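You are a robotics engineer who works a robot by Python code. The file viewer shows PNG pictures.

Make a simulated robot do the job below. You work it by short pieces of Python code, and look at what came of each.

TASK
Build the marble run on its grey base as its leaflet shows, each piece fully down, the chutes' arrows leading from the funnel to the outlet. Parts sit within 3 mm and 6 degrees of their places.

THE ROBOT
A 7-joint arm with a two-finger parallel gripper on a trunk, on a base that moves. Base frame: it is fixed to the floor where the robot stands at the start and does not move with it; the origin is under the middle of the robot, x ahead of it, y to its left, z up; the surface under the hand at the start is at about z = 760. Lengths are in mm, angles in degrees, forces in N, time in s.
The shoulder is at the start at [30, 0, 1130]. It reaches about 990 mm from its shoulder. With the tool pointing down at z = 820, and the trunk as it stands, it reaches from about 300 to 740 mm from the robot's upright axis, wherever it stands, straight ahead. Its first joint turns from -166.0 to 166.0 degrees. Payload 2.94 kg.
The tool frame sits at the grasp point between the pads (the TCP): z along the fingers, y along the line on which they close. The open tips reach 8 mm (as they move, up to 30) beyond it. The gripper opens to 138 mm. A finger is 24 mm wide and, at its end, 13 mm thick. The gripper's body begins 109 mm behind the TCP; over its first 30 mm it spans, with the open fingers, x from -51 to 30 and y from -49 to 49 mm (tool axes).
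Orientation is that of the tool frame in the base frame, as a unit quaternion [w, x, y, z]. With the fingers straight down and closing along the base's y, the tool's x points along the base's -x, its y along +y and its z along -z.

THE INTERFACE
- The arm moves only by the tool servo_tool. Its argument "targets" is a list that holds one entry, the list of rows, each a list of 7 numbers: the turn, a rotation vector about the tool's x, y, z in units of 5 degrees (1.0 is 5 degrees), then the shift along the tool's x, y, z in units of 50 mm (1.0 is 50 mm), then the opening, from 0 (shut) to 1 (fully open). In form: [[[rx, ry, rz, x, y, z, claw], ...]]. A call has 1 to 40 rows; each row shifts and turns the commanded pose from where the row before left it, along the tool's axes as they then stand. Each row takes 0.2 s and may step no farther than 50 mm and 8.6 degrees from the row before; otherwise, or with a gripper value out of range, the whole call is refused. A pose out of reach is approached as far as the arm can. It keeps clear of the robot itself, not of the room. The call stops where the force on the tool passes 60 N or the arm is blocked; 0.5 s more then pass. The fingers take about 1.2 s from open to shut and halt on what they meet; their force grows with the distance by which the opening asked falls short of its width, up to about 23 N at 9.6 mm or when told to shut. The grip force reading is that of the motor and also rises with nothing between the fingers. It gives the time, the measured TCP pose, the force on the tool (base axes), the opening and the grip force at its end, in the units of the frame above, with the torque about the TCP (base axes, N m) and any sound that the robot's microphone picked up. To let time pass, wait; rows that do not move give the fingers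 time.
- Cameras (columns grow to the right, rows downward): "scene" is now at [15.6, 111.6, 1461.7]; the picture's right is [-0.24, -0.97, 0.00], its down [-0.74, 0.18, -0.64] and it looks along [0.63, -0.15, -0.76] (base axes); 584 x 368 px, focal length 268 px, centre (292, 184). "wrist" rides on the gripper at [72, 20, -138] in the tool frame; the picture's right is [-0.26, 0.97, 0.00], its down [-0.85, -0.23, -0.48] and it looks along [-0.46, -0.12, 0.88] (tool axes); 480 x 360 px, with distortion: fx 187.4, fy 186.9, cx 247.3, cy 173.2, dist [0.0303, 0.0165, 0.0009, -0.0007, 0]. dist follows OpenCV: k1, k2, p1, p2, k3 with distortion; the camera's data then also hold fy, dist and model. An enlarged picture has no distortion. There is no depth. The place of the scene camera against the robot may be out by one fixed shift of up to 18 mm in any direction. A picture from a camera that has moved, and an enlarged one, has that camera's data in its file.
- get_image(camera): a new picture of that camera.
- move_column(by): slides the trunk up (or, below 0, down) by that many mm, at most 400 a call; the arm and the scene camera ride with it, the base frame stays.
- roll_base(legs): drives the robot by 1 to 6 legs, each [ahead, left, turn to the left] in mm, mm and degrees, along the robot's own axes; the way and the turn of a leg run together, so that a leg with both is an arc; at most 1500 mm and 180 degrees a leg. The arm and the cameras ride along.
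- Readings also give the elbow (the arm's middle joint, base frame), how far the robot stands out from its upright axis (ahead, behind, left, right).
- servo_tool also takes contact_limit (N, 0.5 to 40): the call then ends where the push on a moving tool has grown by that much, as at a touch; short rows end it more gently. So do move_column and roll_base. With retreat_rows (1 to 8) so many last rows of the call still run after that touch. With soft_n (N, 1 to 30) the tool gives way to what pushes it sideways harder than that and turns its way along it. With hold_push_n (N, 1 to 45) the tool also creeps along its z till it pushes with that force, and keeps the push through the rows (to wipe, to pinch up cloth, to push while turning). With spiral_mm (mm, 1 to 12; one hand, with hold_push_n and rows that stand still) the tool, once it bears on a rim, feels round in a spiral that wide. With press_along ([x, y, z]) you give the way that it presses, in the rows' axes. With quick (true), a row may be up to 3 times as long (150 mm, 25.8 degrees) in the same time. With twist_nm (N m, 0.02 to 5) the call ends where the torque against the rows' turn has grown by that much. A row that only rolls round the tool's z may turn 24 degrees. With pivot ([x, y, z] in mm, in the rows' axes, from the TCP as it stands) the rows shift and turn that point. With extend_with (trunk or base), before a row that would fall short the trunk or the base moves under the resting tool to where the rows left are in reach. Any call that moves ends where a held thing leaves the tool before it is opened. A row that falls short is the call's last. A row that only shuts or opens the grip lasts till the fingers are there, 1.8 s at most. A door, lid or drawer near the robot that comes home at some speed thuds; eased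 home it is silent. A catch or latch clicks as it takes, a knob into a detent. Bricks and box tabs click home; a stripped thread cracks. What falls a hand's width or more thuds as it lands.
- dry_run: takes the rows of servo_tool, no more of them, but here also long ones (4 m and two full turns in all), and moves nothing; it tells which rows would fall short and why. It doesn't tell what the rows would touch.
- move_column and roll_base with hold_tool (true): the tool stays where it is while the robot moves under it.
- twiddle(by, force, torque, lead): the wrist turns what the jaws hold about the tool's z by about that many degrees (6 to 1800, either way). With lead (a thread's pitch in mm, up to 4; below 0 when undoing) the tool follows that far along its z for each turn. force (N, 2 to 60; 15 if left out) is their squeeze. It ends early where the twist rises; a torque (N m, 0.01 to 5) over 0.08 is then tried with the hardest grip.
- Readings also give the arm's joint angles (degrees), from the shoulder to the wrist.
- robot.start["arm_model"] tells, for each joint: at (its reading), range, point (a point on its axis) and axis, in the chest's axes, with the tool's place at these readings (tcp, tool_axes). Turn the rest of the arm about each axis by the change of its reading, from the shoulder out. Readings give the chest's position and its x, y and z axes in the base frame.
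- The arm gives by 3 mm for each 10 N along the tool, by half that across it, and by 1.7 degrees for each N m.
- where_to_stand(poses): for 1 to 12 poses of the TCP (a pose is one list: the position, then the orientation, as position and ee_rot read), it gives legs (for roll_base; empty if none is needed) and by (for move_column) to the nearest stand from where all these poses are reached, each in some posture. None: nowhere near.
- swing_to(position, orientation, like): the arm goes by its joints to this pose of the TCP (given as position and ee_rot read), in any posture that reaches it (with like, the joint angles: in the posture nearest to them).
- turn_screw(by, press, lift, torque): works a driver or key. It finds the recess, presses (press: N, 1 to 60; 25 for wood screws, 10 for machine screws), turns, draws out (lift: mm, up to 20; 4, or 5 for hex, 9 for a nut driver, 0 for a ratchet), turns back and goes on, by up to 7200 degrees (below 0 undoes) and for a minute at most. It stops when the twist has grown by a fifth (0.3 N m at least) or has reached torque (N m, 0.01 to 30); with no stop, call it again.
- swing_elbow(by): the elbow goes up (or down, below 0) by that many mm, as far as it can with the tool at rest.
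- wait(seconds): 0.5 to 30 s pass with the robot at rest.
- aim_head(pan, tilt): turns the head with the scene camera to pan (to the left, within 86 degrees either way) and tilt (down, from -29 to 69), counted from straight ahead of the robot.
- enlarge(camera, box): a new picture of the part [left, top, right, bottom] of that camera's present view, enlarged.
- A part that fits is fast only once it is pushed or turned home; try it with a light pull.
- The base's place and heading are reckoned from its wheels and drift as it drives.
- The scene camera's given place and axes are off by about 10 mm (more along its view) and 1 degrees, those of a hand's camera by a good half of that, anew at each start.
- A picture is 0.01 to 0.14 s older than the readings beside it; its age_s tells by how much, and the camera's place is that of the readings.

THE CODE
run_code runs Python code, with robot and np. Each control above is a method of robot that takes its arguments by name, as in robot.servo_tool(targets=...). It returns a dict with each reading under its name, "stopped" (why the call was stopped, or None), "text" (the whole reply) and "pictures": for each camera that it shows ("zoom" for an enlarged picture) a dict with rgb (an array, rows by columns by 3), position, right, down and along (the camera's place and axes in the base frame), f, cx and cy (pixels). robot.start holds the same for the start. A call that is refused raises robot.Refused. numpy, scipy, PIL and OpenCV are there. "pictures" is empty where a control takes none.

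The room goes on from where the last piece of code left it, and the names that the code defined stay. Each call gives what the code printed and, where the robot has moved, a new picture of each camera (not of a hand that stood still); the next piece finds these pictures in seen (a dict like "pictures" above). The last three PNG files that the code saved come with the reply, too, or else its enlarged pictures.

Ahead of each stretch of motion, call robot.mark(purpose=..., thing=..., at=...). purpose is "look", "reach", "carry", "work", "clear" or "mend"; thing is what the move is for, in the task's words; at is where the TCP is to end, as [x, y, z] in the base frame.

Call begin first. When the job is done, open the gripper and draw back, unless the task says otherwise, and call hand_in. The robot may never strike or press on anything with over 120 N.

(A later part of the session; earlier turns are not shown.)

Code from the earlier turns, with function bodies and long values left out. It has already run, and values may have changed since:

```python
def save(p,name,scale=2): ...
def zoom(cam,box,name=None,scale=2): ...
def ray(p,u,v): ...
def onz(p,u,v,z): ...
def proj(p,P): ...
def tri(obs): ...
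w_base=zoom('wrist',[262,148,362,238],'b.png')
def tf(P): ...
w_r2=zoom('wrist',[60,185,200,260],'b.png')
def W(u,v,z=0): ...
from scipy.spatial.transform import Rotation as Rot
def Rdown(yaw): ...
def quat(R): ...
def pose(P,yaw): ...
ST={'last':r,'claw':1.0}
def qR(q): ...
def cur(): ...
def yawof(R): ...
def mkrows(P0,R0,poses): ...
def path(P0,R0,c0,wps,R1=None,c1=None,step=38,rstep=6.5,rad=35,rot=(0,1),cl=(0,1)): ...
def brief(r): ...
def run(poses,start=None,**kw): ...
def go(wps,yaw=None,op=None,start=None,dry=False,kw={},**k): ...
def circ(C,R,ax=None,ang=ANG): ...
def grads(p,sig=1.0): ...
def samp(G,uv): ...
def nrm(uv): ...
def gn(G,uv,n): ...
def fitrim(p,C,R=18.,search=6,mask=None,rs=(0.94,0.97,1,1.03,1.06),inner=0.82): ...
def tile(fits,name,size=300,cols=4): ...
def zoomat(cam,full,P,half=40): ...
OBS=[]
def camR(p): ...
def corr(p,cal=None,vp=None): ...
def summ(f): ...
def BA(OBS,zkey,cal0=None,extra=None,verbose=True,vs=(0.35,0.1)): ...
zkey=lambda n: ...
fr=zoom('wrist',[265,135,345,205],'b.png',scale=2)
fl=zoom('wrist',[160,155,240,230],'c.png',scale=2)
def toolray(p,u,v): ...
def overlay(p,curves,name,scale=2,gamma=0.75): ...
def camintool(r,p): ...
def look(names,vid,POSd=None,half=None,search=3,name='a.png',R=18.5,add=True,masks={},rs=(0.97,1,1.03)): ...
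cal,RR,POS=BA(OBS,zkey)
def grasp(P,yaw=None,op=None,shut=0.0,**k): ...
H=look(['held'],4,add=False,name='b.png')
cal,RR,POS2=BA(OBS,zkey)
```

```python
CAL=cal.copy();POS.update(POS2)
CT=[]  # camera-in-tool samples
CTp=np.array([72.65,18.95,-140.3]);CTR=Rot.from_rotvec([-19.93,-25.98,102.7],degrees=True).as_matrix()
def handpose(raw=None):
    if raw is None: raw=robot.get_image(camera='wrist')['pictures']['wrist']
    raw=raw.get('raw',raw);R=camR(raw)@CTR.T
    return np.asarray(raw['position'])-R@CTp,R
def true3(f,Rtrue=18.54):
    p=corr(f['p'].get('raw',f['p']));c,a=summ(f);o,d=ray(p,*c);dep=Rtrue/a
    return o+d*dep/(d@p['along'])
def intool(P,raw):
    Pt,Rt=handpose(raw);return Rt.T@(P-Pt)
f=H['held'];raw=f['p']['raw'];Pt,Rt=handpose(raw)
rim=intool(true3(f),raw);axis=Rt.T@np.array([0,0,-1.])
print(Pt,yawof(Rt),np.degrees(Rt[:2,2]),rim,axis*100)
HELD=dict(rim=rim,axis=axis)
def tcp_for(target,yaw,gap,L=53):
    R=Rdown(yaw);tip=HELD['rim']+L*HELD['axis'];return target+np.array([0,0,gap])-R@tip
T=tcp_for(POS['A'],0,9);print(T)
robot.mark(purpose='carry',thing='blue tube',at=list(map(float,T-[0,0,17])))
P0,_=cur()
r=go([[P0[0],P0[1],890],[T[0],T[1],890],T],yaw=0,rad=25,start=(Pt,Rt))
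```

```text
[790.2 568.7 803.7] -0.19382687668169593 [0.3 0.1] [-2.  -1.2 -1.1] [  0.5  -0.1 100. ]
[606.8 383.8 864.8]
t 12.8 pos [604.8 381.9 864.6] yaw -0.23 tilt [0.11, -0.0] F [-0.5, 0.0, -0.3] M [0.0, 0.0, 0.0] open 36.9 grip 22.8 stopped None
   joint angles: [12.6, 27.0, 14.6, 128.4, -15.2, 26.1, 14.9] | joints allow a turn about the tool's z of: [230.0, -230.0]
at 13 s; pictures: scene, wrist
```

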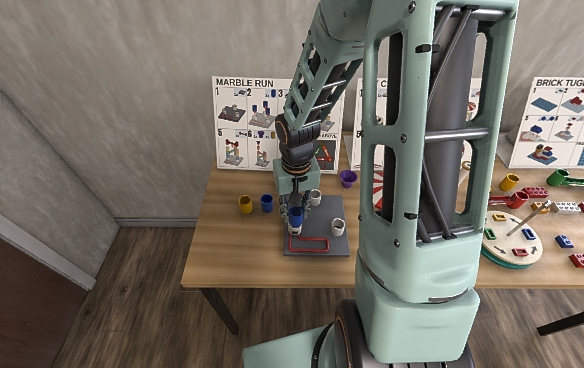

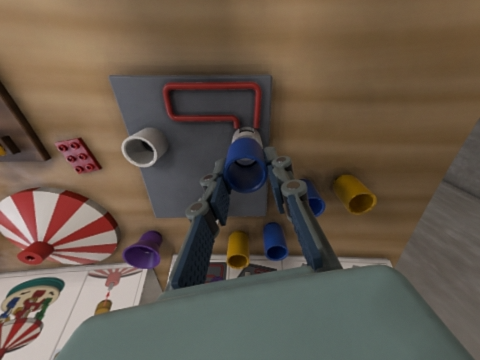

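```python
F=look(['B','yel1','yel2'],5)
raw=ST['full']['raw'];Pt,Rt=handpose(raw);print('hand',Pt,yawof(Rt),np.degrees(Rt[:2,2]))
cal,RR,POS2=BA(OBS,zkey);CAL=cal.copy();POS.update(POS2)
POS['held']=Pt+Rt@HELD['rim']
H=look(['held'],5,add=False,name='b.png');rim2=intool(true3(H['held']),raw);print('rim in tool',rim2)
z=corr(zoomat('wrist',ST['full'],POS['A']+[0,0,20],half=40))
ax=Rt@HELD['axis'];rimw=Pt+Rt@rim2
overlay(z,[circ(POS['A'],18.5)[::2],circ(rimw+45*ax,18.5)[::2],circ(rimw,18.5)[::2]],'c.png')
print('offset',POS['A']-(rimw+53*ax))
```

```text
cam in tool (array([  73.4,   20.7, -139.8]), [-19.89, -26.09, 102.67])
B [578.9 265.8 803.9] R 18.62 res 0.03 n 119 d [ 0.6 -0.7]
yel1 [791.5 318.  804.1] R 18.72 res 0.07 n 119 d [2.8 0.2]
yel2 [722.3 509.5 804.1] R 18.71 res 0.06 n 117 d [2.  1.9]
hand [604.1 383.4 864.2] -0.22970987802758733 [ 0.1 -0.1]
cal [-0.24, -0.18, 0.16, -0.07, 0.42, 0.12] sd [3.99, 3.99, 3.99, 0.12, 0.1, 0.15] R 18.50 rms 0.37
  A [608.2 382.2 804.9]
  B [578.  265.9 804.9]
  C [693.7 298.  804.9]
  blue1 [785.1 381.5 805. ]
  blue2 [710.  443.6 805. ]
  blue3 [791.9 569.2 805. ]
  yel1 [788.2 317.8 805. ]
  yel2 [719.7 507.3 805. ]
 views {1: [0.1, 0.08, 0.05, 0.02, -0.07, 0.04], 2: [0.2, 0.18, 0.12, 0.06, -0.11, 0.06], 3: [-0.24, -0.23, 0.23, -0.08, 0.07, 0.0], 4: [-0.13, 0.07, -0.06, 0.03, 0.02, -0.06], 5: [0.06, -0.1, -0.37, -0.01, 0.07, -0.04]}
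cam in tool (array([  73.4,   20.7, -139.8]), [-19.89, -26.09, 102.67])
held [605.9 381.7 865.4] R 18.52 res 0.03 n 117 d [-0.2 -0.5]
rim in tool [-1.8 -1.7 -0.9]
offset [ 2.4  0.6 -7.3]
at 13 s; pictures: a.png, b.png, c.png
```

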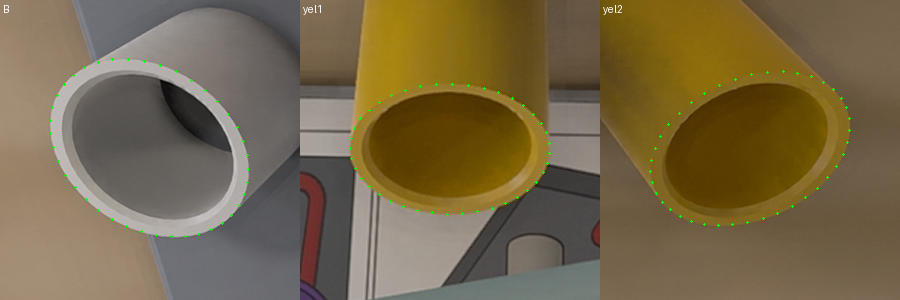

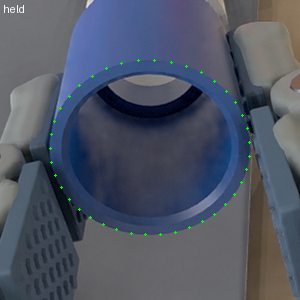

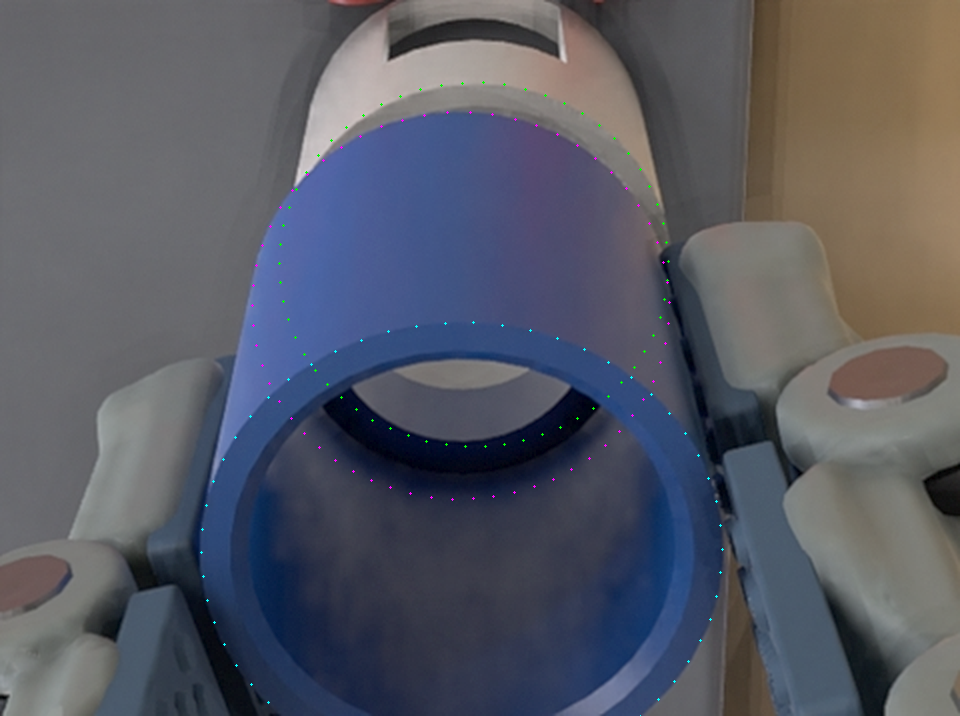

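```python
def rel(steps,Rfix=None,**kw):
    P0,R0=handpose();ps=[];P=P0.copy()
    for s in steps:
        P=P+np.array(s[:3],float);ps.append((P,R0 if Rfix is None else Rfix,s[3] if len(s)>3 else ST['claw']))
    return run(ps,(P0,R0),**kw)
r=rel([[2.4,0.6,-2],[0,0,-3],[0,0,-3],[0,0,-3],[0,0,-3],[0,0,-2],[0,0,-2],[0,0,-2]],contact_limit=8)
Pt,Rt=handpose();print(Pt,Pt+Rt@rim2-POS['A'])
```

```text
t 15.0 pos [608.7 383.8 849.2] yaw -0.23 tilt [-0.11, -0.11] F [-2.6, -0.2, -0.1] M [-0.01, 0.09, -0.03] open 36.9 grip 22.6 stopped stopped in row 8: the force on the tool changed by as much as was asked; the commanded pose now lies on the row's line, as far along as the tool got
   joint angles: [11.1, 29.7, 13.2, 127.6, -16.2, 24.4, 16.0] | joints allow a turn about the tool's z of: [230.0, -230.0] | stopped in row 8: the force on the tool changed by as much as was asked; the commanded pose now lies on the row's line, as far along as the tool got
[607.  383.6 847.5] [ 0.7 -0.3 43.5]
at 15 s; pictures: scene, wrist
```

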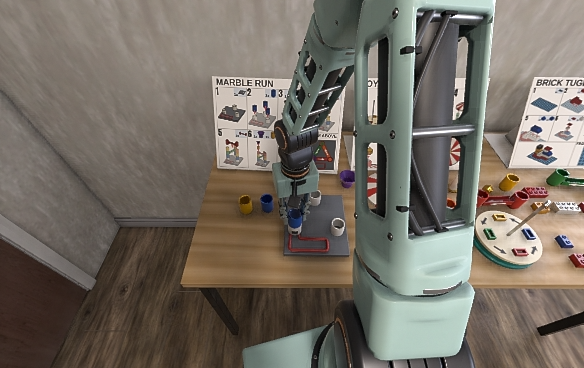

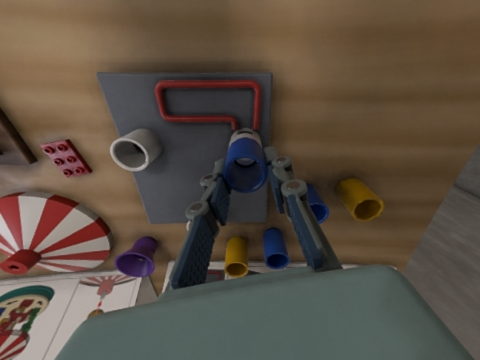

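```python
F=look(['B','yel1'],6)
raw=ST['full']['raw'];Pt,Rt=handpose(raw)
POS['held']=Pt+Rt@rim2
H=look(['held'],6,add=False,name='b.png');print('rim in tool',intool(true3(H['held'],18.5),raw))
print('B',true3(F['B'],18.5),'yel1',true3(F['yel1'],18.5),'held',true3(H['held'],18.5))
s=zoom('scene',[275,200,320,240],'a.png')
z=zoom('wrist',[210,115,290,175],'c.png')
```

```text
cam in tool (array([  74.4,   19. , -138.5]), [-19.91, -26.08, 102.79])
B [577.4 266.1 804.9] R 18.42 res 0.03 n 118 d [-0.6  0.2]
yel1 [787.  317.5 805. ] R 18.45 res 0.09 n 119 d [-1.3 -0.3]
cam in tool (array([  74.4,   19. , -138.5]), [-19.91, -26.08, 102.79])
held [608.6 381.7 848.4] R 18.56 res 0.04 n 117 d [-0.3 -0.1]
rim in tool [-1.4 -1.8 -1.4]
B [577.6 265.5 804.1] yel1 [787.7 317.2 804.5] held [608.4 381.8 848.8]
at 15 s; pictures: b.png, a.png, c.png
```

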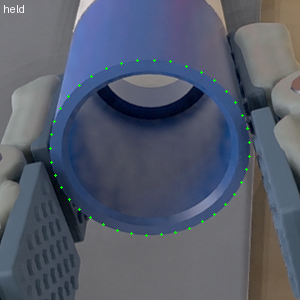

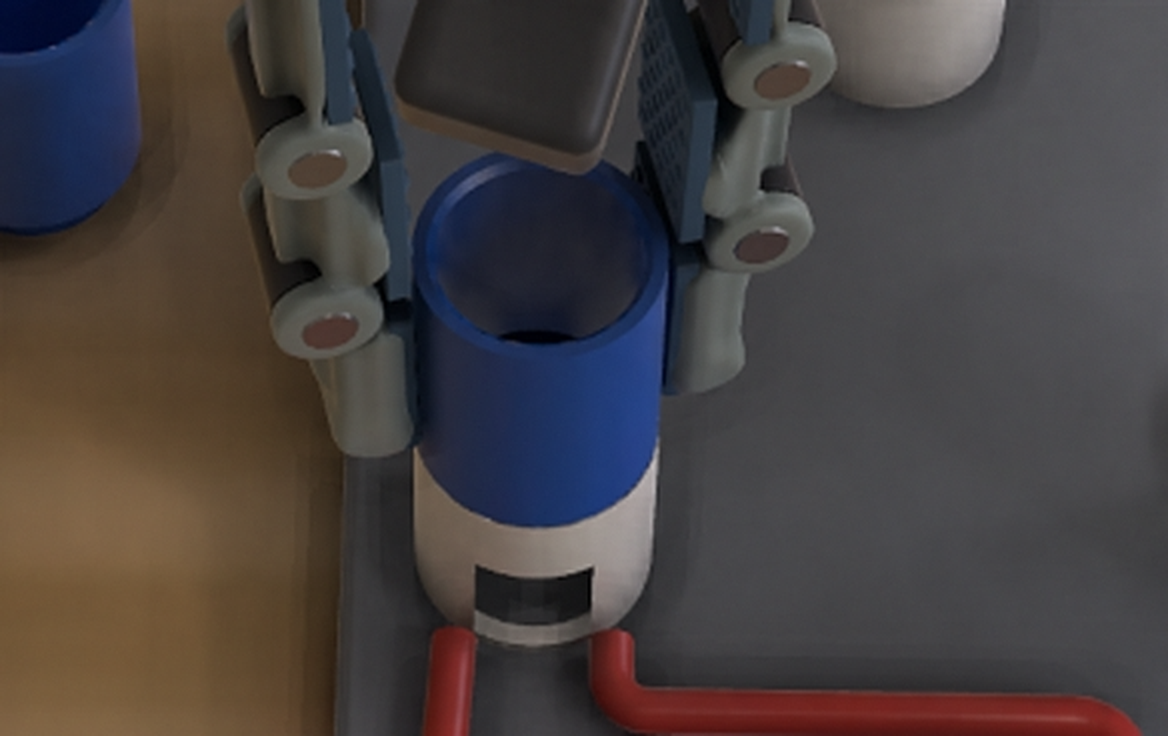

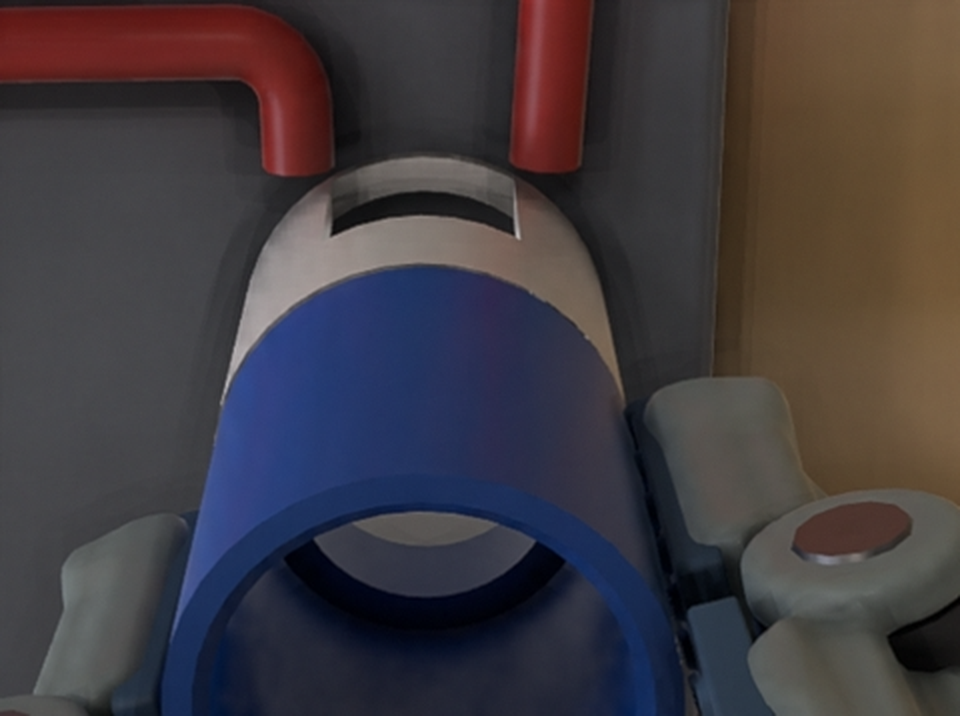

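```python
OBS.extend([(k,6,f) for k,f in F.items() if (k,6) not in [(o[0],o[1]) for o in OBS]])
def release(op=56):
    P0,R0=handpose();return run([(P0,R0,op/138.),(P0,R0,op/138.)],(P0,R0))
robot.mark(purpose='clear',thing='blue tube',at=[607,384,895])
release(57)
robot.mark(purpose='reach',thing='second blue tube',at=[708,443,804])
P0,R0=handpose();b=POS['blue2']
r=go([[P0[0],P0[1],905],[b[0]-1.5,b[1],905],[b[0]-1.5,b[1],852]],yaw=35,op=57,rad=25,start=(P0,R0),rot=(0.2,0.9))
POS['A1']=POS['A']+[0,0,45]
F=look(['blue2','yel2','blue1','A1'],7)
```

```text
t 16.2 pos [609.6 384.4 848.2] yaw -0.23 tilt [-0.11, -0.11] F [-0.3, 0.0, -0.1] M [-0.03, 0.01, -0.03] open 56.9 grip 0.1 stopped None
   mean force: [-1.1, -0.61, 0.55] | joint angles: [11.0, 29.8, 13.2, 127.4, -16.2, 24.5, 16.1] | joints allow a turn about the tool's z of: [230.0, -230.0]
t 18.6 pos [708.5 444.3 851.8] yaw 35.38 tilt [0.18, 0.18] F [0.2, -0.7, -0.3] M [0.01, 0.0, 0.03] open 56.9 grip 0.1 stopped None
   joint angles: [9.5, 40.3, 21.5, 106.7, -23.0, 37.0, -9.0] | joints allow a turn about the tool's z of: [250.0, -190.0]
cam in tool (array([  73.6,   20.9, -139.5]), [-20.01, -26.04, 102.63])
blue2 [708.8 446.5 805. ] R 17.95 res 0.14 n 55 d [-1.1  3. ]
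yel2 [716.7 507.8 805. ] R 18.18 res 0.20 n 46 d [-3.   0.5]
blue1 [785.4 384.5 805. ] R 19.00 res 0.20 n 64 d [0.3 3. ]
A1 [604.7 384.2 849.9] R 20.45 res 0.07 n 19 d [-3.5  2. ]
at 19 s; pictures: scene, wrist, a.png
```

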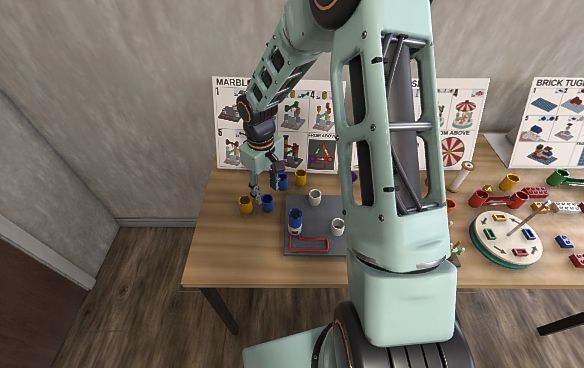

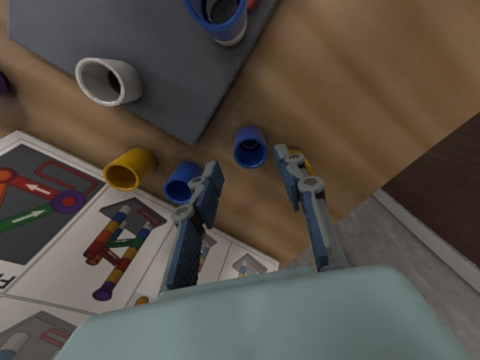

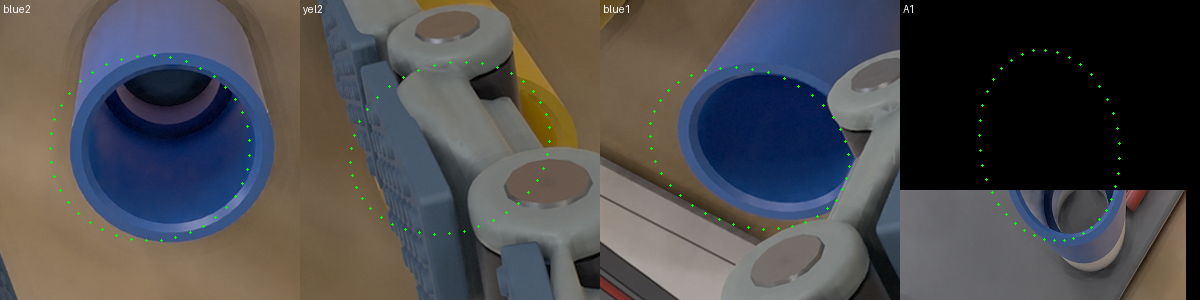

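```python
OBS[:]=[o for o in OBS if o[1]!=7]
F=look(['blue2','C','yel1'],7,search=10,half=48)
cal,RR,POS2=BA(OBS,zkey)
```

```text
cam in tool (array([  73.6,   20.9, -139.5]), [-20.01, -26.04, 102.63])
blue2 [707.4 450.2 805. ] R 18.33 res 0.03 n 120 d [-2.6  6.7]
C [691.2 305.4 804.9] R 18.36 res 0.03 n 118 d [-2.5  7.4]
yel1 [784.8 325.2 805. ] R 18.32 res 0.04 n 117 d [-3.4  7.4]
cal [-2.79, -10.48, -3.63, -0.05, 0.42, 0.13] sd [1.08, 2.7, 4.39, 0.11, 0.1, 0.13] R 18.51 rms 0.48
  A [596.8 382.5 802.7]
  B [566.6 266.2 802.7]
  C [682.4 298.3 802.7]
  blue1 [773.8 381.8 803. ]
  blue2 [698.7 443.9 803. ]
  blue3 [780.7 569.7 803. ]
  yel1 [776.7 318.1 803. ]
  yel2 [708.5 507.7 803. ]
 views {1: [0.08, 0.09, 0.05, 0.04, -0.06, 0.04], 2: [0.2, 0.17, 0.04, 0.08, -0.1, 0.05], 3: [-0.24, -0.22, 0.06, -0.05, 0.07, -0.0], 4: [-0.15, 0.08, -0.2, 0.05, 0.03, -0.07], 5: [0.01, -0.12, -0.54, -0.01, 0.11, -0.06], 6: [0.05, 0.08, 0.1, 0.0, -0.02, 0.06], 7: [0.04, -0.09, 0.45, -0.06, -0.08, -0.01]}
at 19 s; pictures: a.png
```

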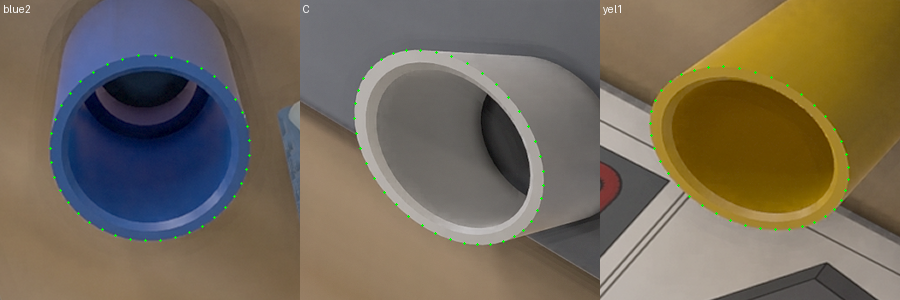

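```python
CAL=cal.copy();POS.update(POS2)
def toolray(p,u,v):
    raw=p.get('raw',p);o,d=ray(corr(raw),u,v);Pt,Rt=handpose(raw);return Rt.T@(o-Pt),Rt.T@d
print(toolray(fl,0,0)[0])
def capsy(x,L,R_):
    o,d1=toolray(*L);o,d2=toolray(*R_);return o+d1*(x-o[0])/d1[0],o+d2*(x-o[0])/d2[0]
for x in (10,12,14,16):
    print(x,capsy(x,(fl,376/2,262/2),(fr,455/2,207/2)))
for nm,p,pts,y in (('L',fl,[(585,72),(659,255),(500,232),(606,420)],-34.75),('R',fr,[(215,105),(250,312),(298,242),(333,470)],34.75)):
    for u,v in pts:
        o,d=toolray(p,u/2,v/2);print(nm,'on y',o+d*(y-o[1])/d[1],'on x=12',o+d*(12-o[0])/d[0],'on x=-12',o+d*(-12-o[0])/d[0])
fz=zoom('wrist',[185,135,315,230],'a.png')
# full-open caps from the earlier view (w_base: right cap, z2.. left cap)
print([capsy(x,(w_r2,541/2,236/2),(w_base,864/2,53/2)) for x in (12,14)])
```

```text
[  83.9   19.1 -138.5]
10 (array([ 10. , -55.2,  11.4]), array([10. , 49.6, 10.9]))
12 (array([ 12. , -53.2,   7.3]), array([12. , 48.8,  6.9]))
14 (array([ 14. , -51.2,   3.3]), array([14. , 48. ,  2.8]))
16 (array([ 16. , -49.2,  -0.8]), array([16. , 47.1, -1.2]))
L on y [ 16.  -34.8  31. ] on x=12 [ 12.  -38.   41.1] on x=-12 [-12. -57. 101.]
L on y [ -7.3 -34.8  31.4] on x=12 [ 12.  -23.4  -4.5] on x=-12 [-12.  -37.6  40.2]
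L on y [ 19.1 -34.8  -7.2] on x=12 [ 12.  -40.7   7.3] on x=-12 [-12.  -60.6  55.9]
L on y [ -4.9 -34.8  -2.2] on x=12 [ 12.  -24.5 -28.2] on x=-12 [-12.  -39.1   8.6]
R on y [ 9.7 34.8 47.4] on x=12 [12.  34.3 41.7] on x=-12 [-12.   39.3 101.8]
R on y [-18.7  34.8  55.3] on x=12 [12.  30.1 -2.7] on x=-12 [-12.   33.7  42.7]
R on y [16.9 34.8 -2.4] on x=12 [12.  35.9  7.5] on x=-12 [-12.   41.5  56.2]
R on y [-7.5 34.8  2.5] on x=12 [ 12.   31.4 -27.6] on x=-12 [-12.   35.5   9.4]
[(array([ 12. , -89.4, -13.2]), array([ 12. ,  84.4, -14.2])), (array([ 14. , -86.4, -16.6]), array([ 14. ,  82.6, -17.7]))]
at 19 s; pictures: a.png
```

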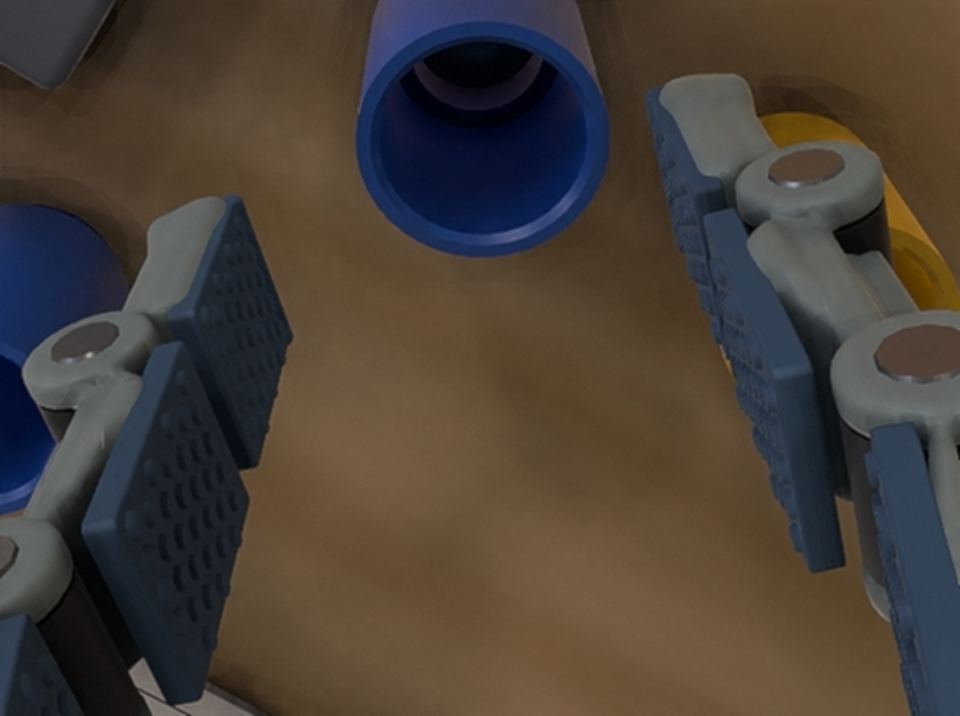

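```python
def extra(cal):
    c=CTp+CTR@cal[:3];return np.array([(c[0]-82.7)/0.7,(c[1]-20.7)/0.3,(c[2]+146)/0.5])
cal,RR,POS2=BA(OBS,zkey,extra=extra,vs=(0.4,0.1));CAL=cal.copy();POS.update(POS2);print(CTp+CTR@CAL[:3])
def grasp(P,yaw=None,op=None,shut=0.0,wps=[],step=22,**k):
    P0,R0=handpose();R1=Rdown(yawof(R0) if yaw is None else yaw)
    ps=path(P0,R0,ST['claw'],list(wps)+[P],R1,None if op is None else op/138.,step=step,**k)
    ps+= [(ps[-1][0],R1,ps[-1][2]),(ps[-1][0],R1,shut)]
    return run(ps,(P0,R0))
b=true3(F['blue2'],18.5);print(b)
r=grasp(POS['blue2']-[0,0,3],yaw=35)
def measure_held(guess=(0,0,-3),name='b.png',upright=True):
    Pt,Rt=handpose();POS['held']=Pt+Rt@np.array(guess,float)
    H=look(['held'],-1,add=False,name=name,search=5,rs=(0.94,0.97,1,1.03,1.06));raw=H['held']['p']['raw']
    HELD['rim']=intool(true3(H['held'],18.5),raw)
    if upright: HELD['axis']=Rt.T@np.array([0,0,-1.])
    print('hand',Pt,'yaw %.2f'%yawof(Rt),np.round(np.degrees(Rt[:2,2]),2).tolist(),'rim in tool',HELD['rim'])
    return H['held']
h=measure_held()
```

```text
cal [-1.11, -6.47, -9.92, -0.03, 0.38, 0.17] sd [0.33, 0.58, 0.52, 0.11, 0.09, 0.13] R 18.50 rms 0.49
  A [597.3 384.  810.3]
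  B [567.1 267.8 810.3]
  C [682.7 299.8 810.3]
  blue1 [774.3 383.2 810.4]
  blue2 [699.2 445.4 810.4]
  blue3 [781.4 571.  810.4]
  yel1 [777.2 319.5 810.4]
  yel2 [709.1 509.1 810.4]
 views {1: [0.11, 0.13, 0.05, 0.05, -0.06, 0.05], 2: [0.21, 0.24, 0.05, 0.08, -0.09, 0.04], 3: [-0.37, -0.3, 0.06, -0.05, 0.08, -0.01], 4: [-0.25, 0.05, -0.25, 0.04, 0.03, -0.08], 5: [-0.09, -0.08, -0.55, 0.0, 0.11, -0.05], 6: [-0.01, 0.13, 0.12, 0.01, -0.01, 0.06], 7: [0.39, -0.18, 0.48, -0.06, -0.15, -0.0]}
[  83.    20.6 -145.9]
[698.6 445.9 809. ]
t 21.2 pos [701.2 444.  809.4] yaw 34.91 tilt [-0.36, 0.01] F [0.7, 0.5, -0.7] M [0.01, -0.02, 0.0] open 36.9 grip 22.5 stopped None
   mean force: [-0.04, -0.29, -0.23] | joint angles: [7.0, 44.9, 18.5, 107.3, -24.8, 32.1, -6.6] | joints allow a turn about the tool's z of: [250.0, -200.0]
cam in tool (array([  73. ,   21.1, -138.4]), [-19.89, -26.16, 102.75])
held [698.9 444.9 810.6] R 18.35 res 0.03 n 112 d [-1.1 -0.4]
hand [700.  445.3 807.6] yaw 34.82 [-0.24, -0.06] rim in tool [ 0.5  0.1 -1.8]
at 21 s; pictures: scene, wrist, b.png
```

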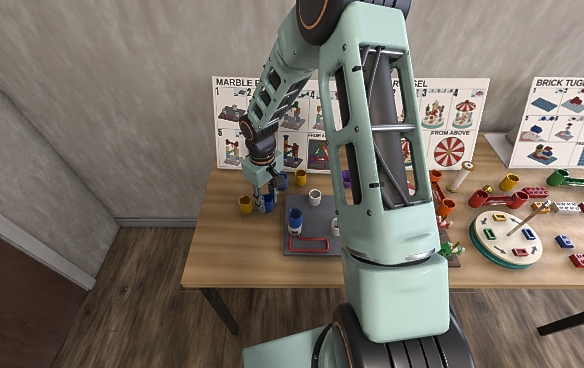

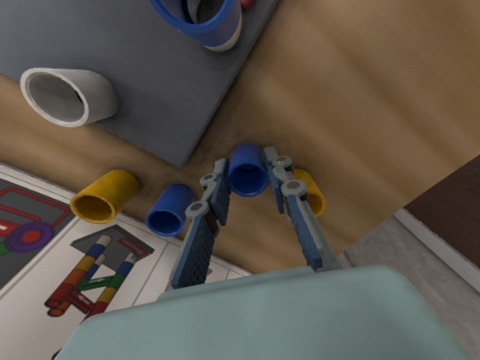

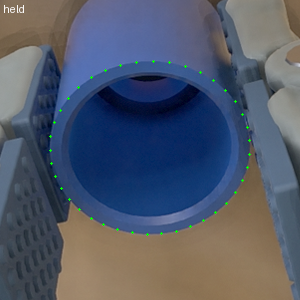

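```python
def carry(target,yaw,thing,zc,gap=6,via=[],rad=30,rot=(0.15,0.85)):
    T=tcp_for(target,yaw,gap);P0,R0=handpose()
    robot.mark(purpose='carry',thing=thing,at=list(map(float,T-[0,0,gap+8])))
    return go([[P0[0],P0[1],zc]]+list(via)+[[T[0],T[1],zc],T],yaw=yaw,rad=rad,start=(P0,R0),rot=rot)
def align(target,refs,vid,L=53,name='c.png',masks={},search=4):
    F=look(refs,vid,masks=masks,search=search,add=False);raw=ST['full']['raw'];Pt,Rt=handpose(raw)
    d=np.array([true3(F[k],18.5)-POS[k] for k in refs]);print('ref offsets',d.tolist() if False else d)
    dm=d.mean(0)
    h=measure_held(guess=HELD['rim'],upright=False)
    rimw=Pt+Rt@HELD['rim'];ax=Rt@HELD['axis'];tg=target+dm
    z=corr(zoomat('wrist',ST['full'],tg+[0,0,20],half=40))
    overlay(z,[circ(tg,18.5)[::2],circ(rimw+45*ax,18.5)[::2],circ(rimw,18.5)[::2]],name)
    off=tg-(rimw+L*ax);print('offset',off,'tube tilt',np.round(np.degrees(ax[:2]),2).tolist());ST['z']=z;ST['tg']=tg
    return off,F
r=carry(POS['B'],35,'second blue tube',928)
POS['A1']=POS['A']+[0,0,45]
```

```text
t 24.0 pos [567.4 267.3 868.3] yaw 35.02 tilt [0.0, 0.0] F [-0.7, 0.1, 0.4] M [-0.06, 0.01, 0.02] open 36.9 grip 22.4 stopped None
   joint angles: [36.3, 25.3, 19.7, 131.8, -19.5, 25.6, -35.2] | joints allow a turn about the tool's z of: [290.0, -180.0]
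at 24 s; pictures: scene, wrist
```

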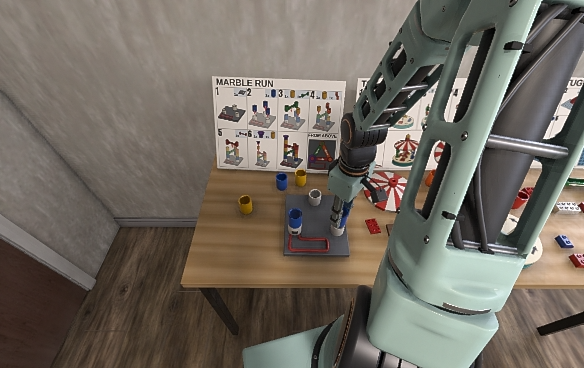

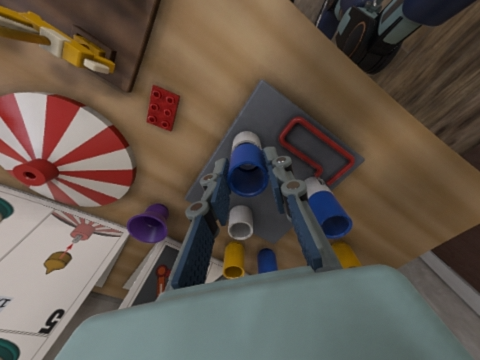

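```python
off,F=align(POS['B'],['C','A1'],8)
```

```text
cam in tool (array([  73.3,   19.5, -138.6]), [-19.74, -25.97, 102.8])
C [682.5 297.8 810.3] R 18.48 res 0.06 n 116 d [-0.2 -2. ]
A1 [597.4 382.1 855.3] R 18.41 res 0.04 n 107 d [ 0.1 -1.8]
ref offsets [[ 0.  -1.9 -0.3]
 [ 0.6 -1.1 -0.8]]
cam in tool (array([  73.3,   19.5, -138.6]), [-19.74, -25.97, 102.8])
held [566.  266.8 868.3] R 18.52 res 0.03 n 115 d [ 0. -0.]
hand [566.4 266.9 866.5] yaw 34.91 [-0.07, -0.13] rim in tool [ 0.5  0.1 -1.9]
offset [ 1.4 -0.4 -5.6] tube tilt [0.16, -0.07]
at 24 s; pictures: a.png, b.png, c.png
```

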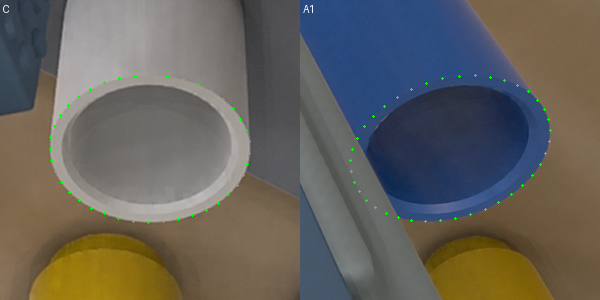

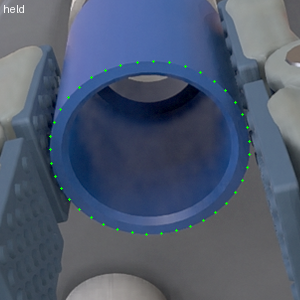

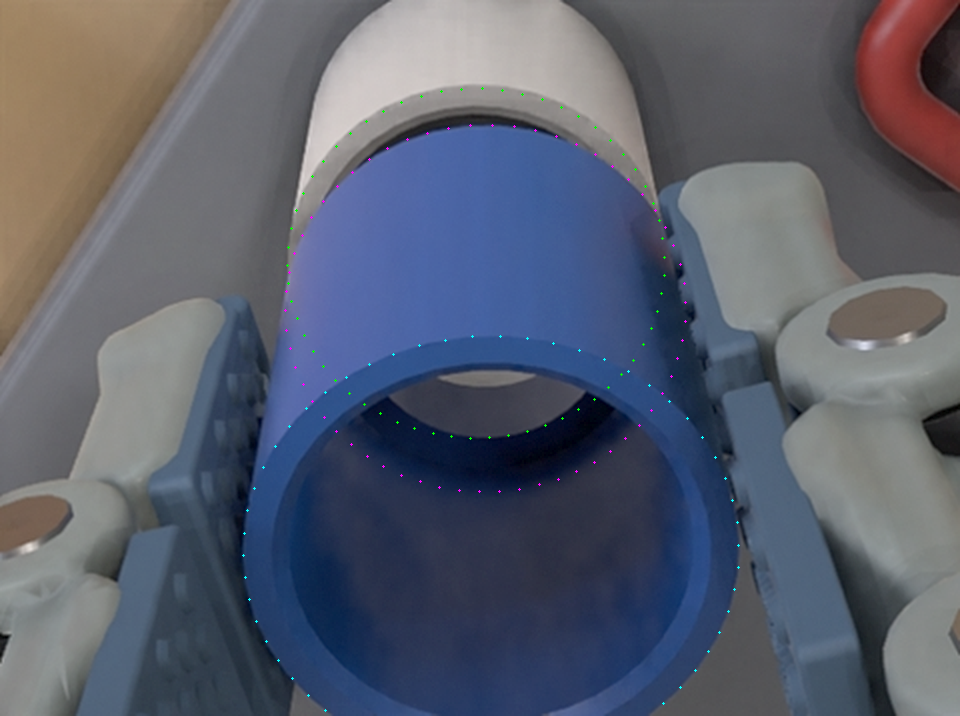

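```python
OBS.extend([('C',8,F['C'])])
def insert(off,depth=8,over=4,limit=8,Rfix=None):
    tot=-off[2]+depth+over;steps=[[off[0],off[1],-2]];left=tot-2
    while left>0.2:
        d=min(3 if left>over+3 else 2,left);steps.append([0,0,-d]);left-=d
    P0,_=handpose();r=rel(steps,Rfix=Rfix,contact_limit=limit);P1,_=handpose();print('went',P1-P0,'expected',-off[2]+depth);return r
r=insert([1.2,-0.5,-5.6])
F=look(['C','A1'],9,add=False);h=measure_held(guess=HELD['rim'],upright=False)
print([true3(F[k],18.5) for k in F],true3(h,18.5))
z=zoom('wrist',[210,115,290,175],'c.png')
```

```text
t 26.4 pos [569.4 265.9 853.7] yaw 34.91 tilt [-0.18, 0.18] F [-2.6, 1.0, 0.3] M [0.04, 0.06, 0.01] open 36.9 grip 22.5 stopped stopped in row 8: the force on the tool changed by as much as was asked; the commanded pose now lies on the row's line, as far along as the tool got
   joint angles: [34.9, 27.6, 18.1, 131.3, -20.8, 23.9, -34.0] | joints allow a turn about the tool's z of: [290.0, -180.0] | stopped in row 8: the force on the tool changed by as much as was asked; the commanded pose now lies on the row's line, as far along as the tool got
went [  2.3   0.4 -13.4] expected 13.6
cam in tool (array([  72. ,   20.7, -139.8]), [-19.77, -25.98, 102.72])
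C [683.6 299.2 810.3] R 18.50 res 0.06 n 117 d [ 0.8 -0.5]
A1 [598.5 383.8 855.3] R 18.52 res 0.04 n 100 d [ 1.2 -0.2]
cam in tool (array([  72. ,   20.7, -139.8]), [-19.77, -25.98, 102.72])
held [568.3 267.2 855. ] R 18.48 res 0.03 n 117 d [0.1 0.1]
hand [568.8 267.3 853.1] yaw 34.88 [-0.22, 0.06] rim in tool [ 0.4  0.1 -1.8]
[array([683.6, 299.3, 810.2]), array([598.4, 383.7, 855.4])] [568.4 267.2 854.8]
at 26 s; pictures: scene, wrist, a.png, b.png, c.png
```

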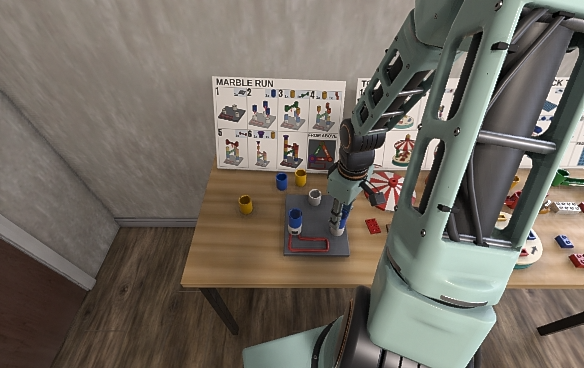

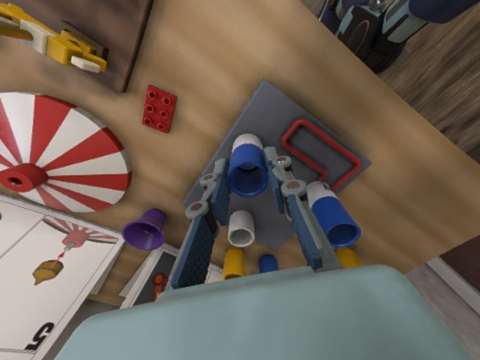

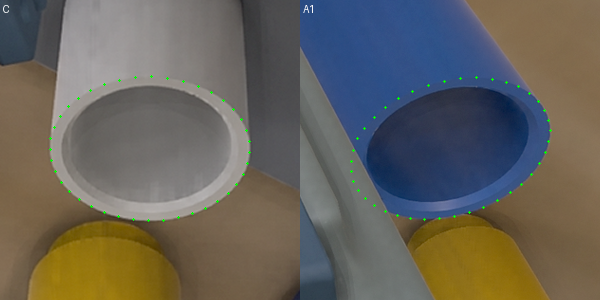

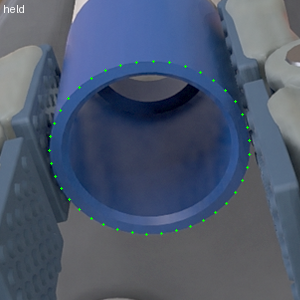

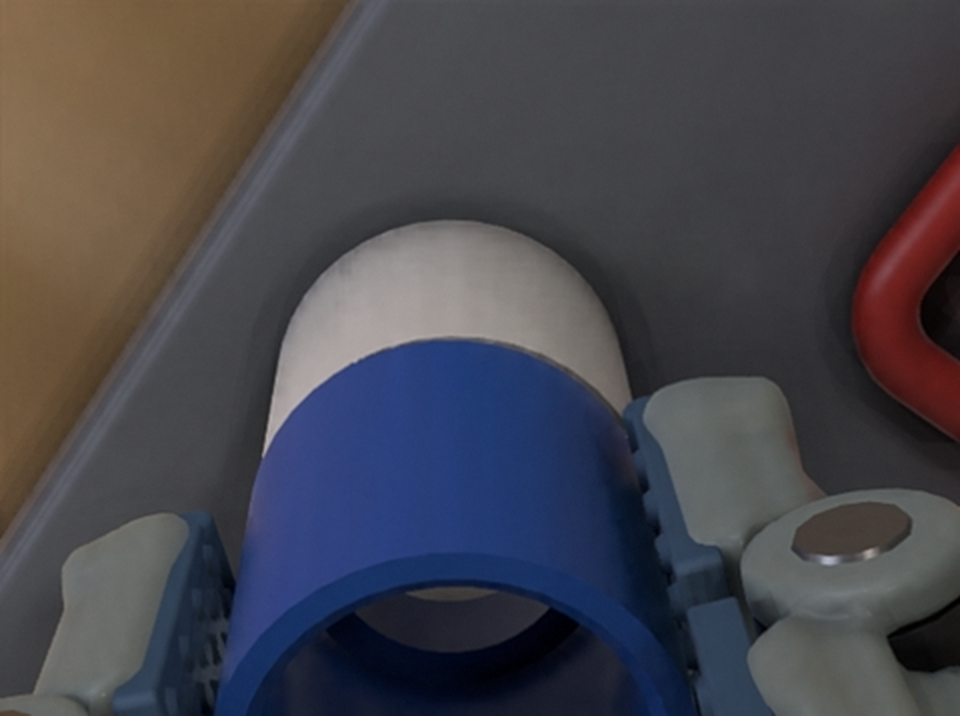

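```python
OBS.extend([('C',9,F['C'])])
P0,R0=handpose()
robot.mark(purpose='clear',thing='second blue tube',at=[float(P0[0]),float(P0[1]),905])
release(56)
b=POS['blue1']
robot.mark(purpose='reach',thing='third blue tube',at=list(map(float,b-[0,0,3])))
P0,R0=handpose()
r=grasp(b-[0,0,3],yaw=50,op=56,wps=[[P0[0],P0[1],912],[b[0],b[1],895]],step=34,rad=28,rot=(0.2,0.75))
h=measure_held()
```

```text
t 27.4 pos [569.9 264.8 854. ] yaw 34.91 tilt [-0.18, 0.18] F [-0.4, 1.2, 0.0] M [0.03, 0.02, 0.0] open 55.9 grip 0.0 stopped None
   mean force: [-0.53, 0.22, 0.28] | joint angles: [35.1, 27.7, 18.1, 131.2, -20.8, 24.0, -34.2] | joints allow a turn about the tool's z of: [290.0, -180.0]
t 31.2 pos [775.6 382.1 811.7] yaw 49.80 tilt [0.36, 0.04] F [0.0, 0.6, 0.1] M [-0.03, -0.02, 0.03] open 36.8 grip 22.6 stopped None
   mean force: [0.08, 0.14, -0.07] | joint angles: [14.2, 51.7, 20.3, 91.9, -24.8, 40.4, -31.4] | joints allow a turn about the tool's z of: [260.0, -160.0]
cam in tool (array([  71.3,   20.2, -139. ]), [-19.86, -26.02, 102.71])
held [774.1 382.5 813.4] R 18.08 res 0.03 n 116 d [-1.5 -1.3]
hand [775.6 383.8 810.4] yaw 49.77 [0.39, -0.01] rim in tool [ 0.1 -0.2  0.3]
at 31 s; pictures: scene, wrist, b.png
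```

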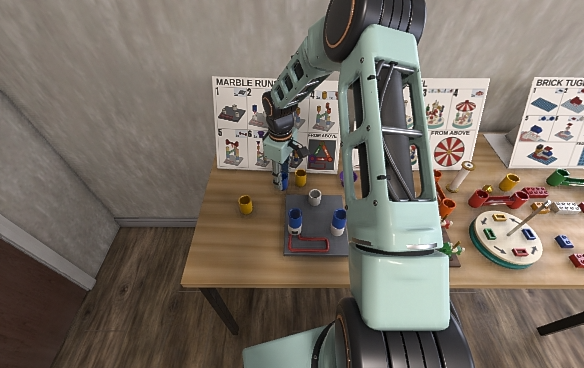

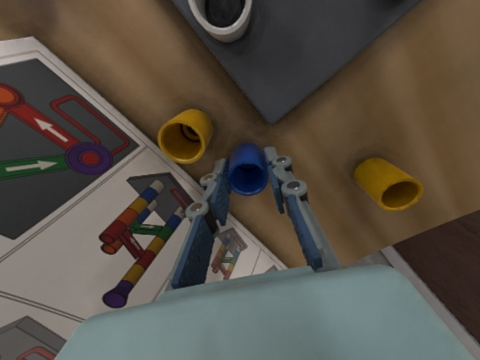

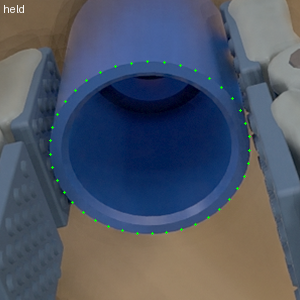

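```python
F=look(['yel1','yel2'],10)
POS['B1']=POS['B']+[0,0,45]
r=carry(POS['C'],20,'third blue tube',890,rad=22)
off,F=align(POS['C'],['A1','yel1'],11)
```

```text
cam in tool (array([  71.3,   20.2, -139. ]), [-19.86, -26.02, 102.71])
yel1 [777.8 320.  810.4] R 18.49 res 0.04 n 120 d [0.6 0.6]
yel2 [709.8 509.8 810.4] R 18.42 res 0.03 n 117 d [0.7 0.7]
t 33.4 pos [681.8 298.1 866.5] yaw 20.39 tilt [-0.13, 0.09] F [0.1, 0.5, -0.4] M [-0.01, -0.01, 0.0] open 36.8 grip 22.7 stopped None
   joint angles: [23.9, 35.2, 16.3, 111.4, -16.1, 35.6, -17.0] | joints allow a turn about the tool's z of: [250.0, -190.0]
cam in tool (array([  73.4,   19.2, -140.1]), [-19.93, -26.04, 102.78])
A1 [597.5 384.  855.3] R 18.40 res 0.03 n 120 d [ 0.2 -0. ]
yel1 [776.6 319.5 810.4] R 18.40 res 0.06 n 118 d [-0.6  0.1]
ref offsets [[ 0.2  0.5 -0.8]
 [ 0.4  0.2 -1.1]]
cam in tool (array([  73.4,   19.2, -140.1]), [-19.93, -26.04, 102.78])
held [681.  297.8 866.1] R 18.47 res 0.04 n 116 d [-0.  0.]
hand [681.1 298.  866.4] yaw 20.31 [-0.09, 0.09] rim in tool [-0.  -0.2  0.6]
offset [ 2.3  2.1 -3.5] tube tilt [-0.43, 0.29]
at 33 s; pictures: scene, wrist, a.png, b.png, c.png
```

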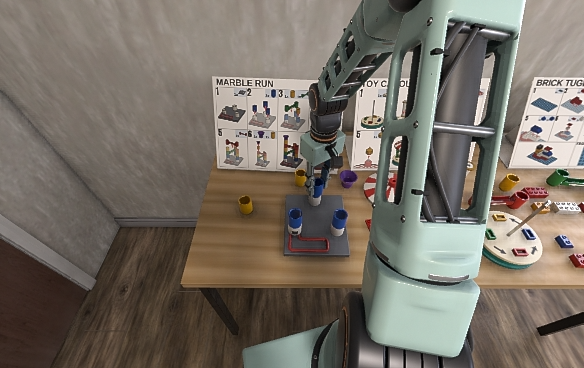

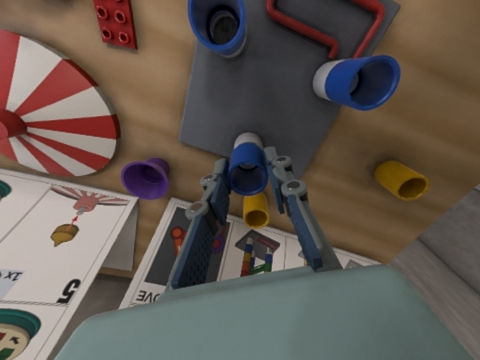

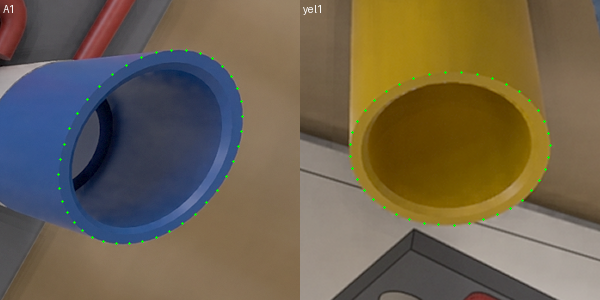

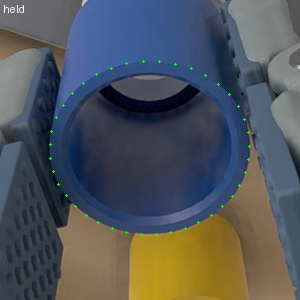

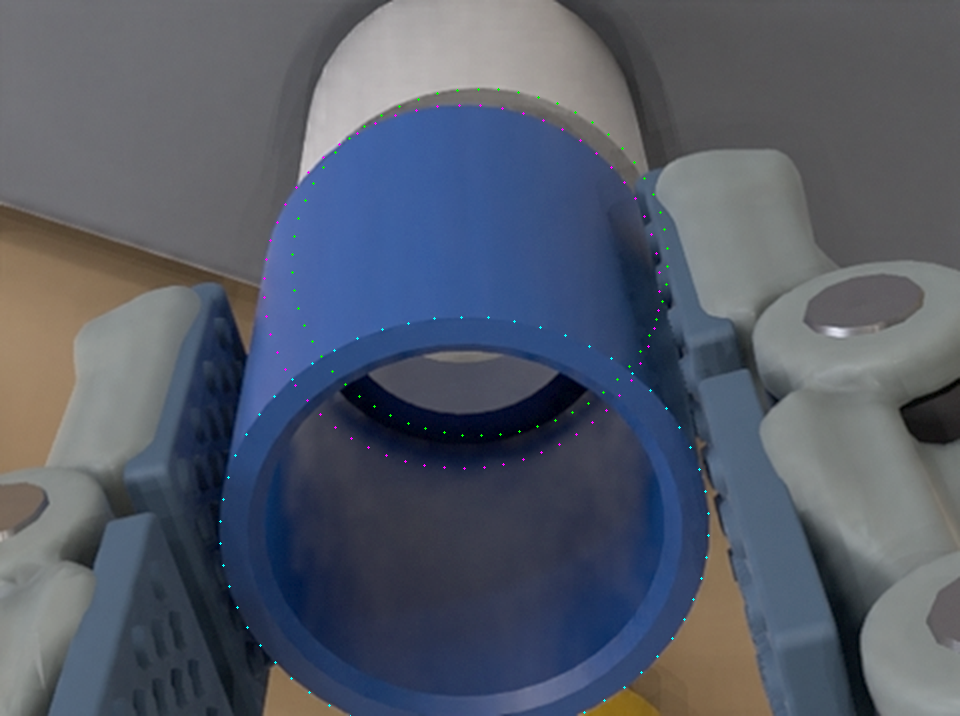

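```python
def insert(off,depth=8,over=4,limit=8,Rfix=None):
    gap=-off[2];tot=gap+depth+over;f=min(2,gap/4);steps=[[off[0],off[1],-f],[0,0,-f]];left=tot-2*f
    while left>0.2:
        d=min(3 if left>over+3 else 2,left);steps.append([0,0,-d]);left-=d
    P0,_=handpose();r=rel(steps,Rfix=Rfix,contact_limit=limit);P1,_=handpose();print('went',P1-P0,'expected',-off[2]+depth);return r
r=insert([1.8,2.0,-3.5])
F=look(['A1','yel1'],12,add=False);h=measure_held(guess=HELD['rim'],upright=False)
print([true3(F[k],18.5) for k in F],true3(h,18.5))
z=zoom('wrist',[210,115,290,175],'c.png')
```

```text
t 35.7 pos [683.8 299.  856.4] yaw 20.39 tilt [-0.13, 0.09] F [0.0, 0.8, 0.3] M [-0.01, 0.01, 0.0] open 36.8 grip 22.9 stopped stopped in row 8: the force on the tool changed by as much as was asked; the commanded pose now lies on the row's line, as far along as the tool got
   joint angles: [23.1, 36.7, 15.7, 111.2, -16.6, 34.3, -16.4] | joints allow a turn about the tool's z of: [250.0, -190.0] | stopped in row 8: the force on the tool changed by as much as was asked; the commanded pose now lies on the row's line, as far along as the tool got
went [  1.5   2.5 -11.1] expected 11.5
cam in tool (array([  73.5,   20.7, -139. ]), [-20.04, -26.06, 102.76])
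A1 [597.5 384.9 855.3] R 18.48 res 0.03 n 120 d [0.2 0.9]
yel1 [777.1 320.3 810.4] R 18.48 res 0.06 n 117 d [-0.   0.8]
cam in tool (array([  73.5,   20.7, -139. ]), [-20.04, -26.06, 102.76])
held [682.6 300.3 854.7] R 18.55 res 0.04 n 116 d [-0.1  0. ]
hand [682.6 300.4 855.3] yaw 20.33 [-0.03, 0.15] rim in tool [ 0.3 -0.1  0.2]
[array([597.5, 385. , 855.1]), array([777.3, 320.3, 810.2])] [682.4 300.3 855.1]
at 36 s; pictures: scene, wrist, a.png, b.png, c.png
```

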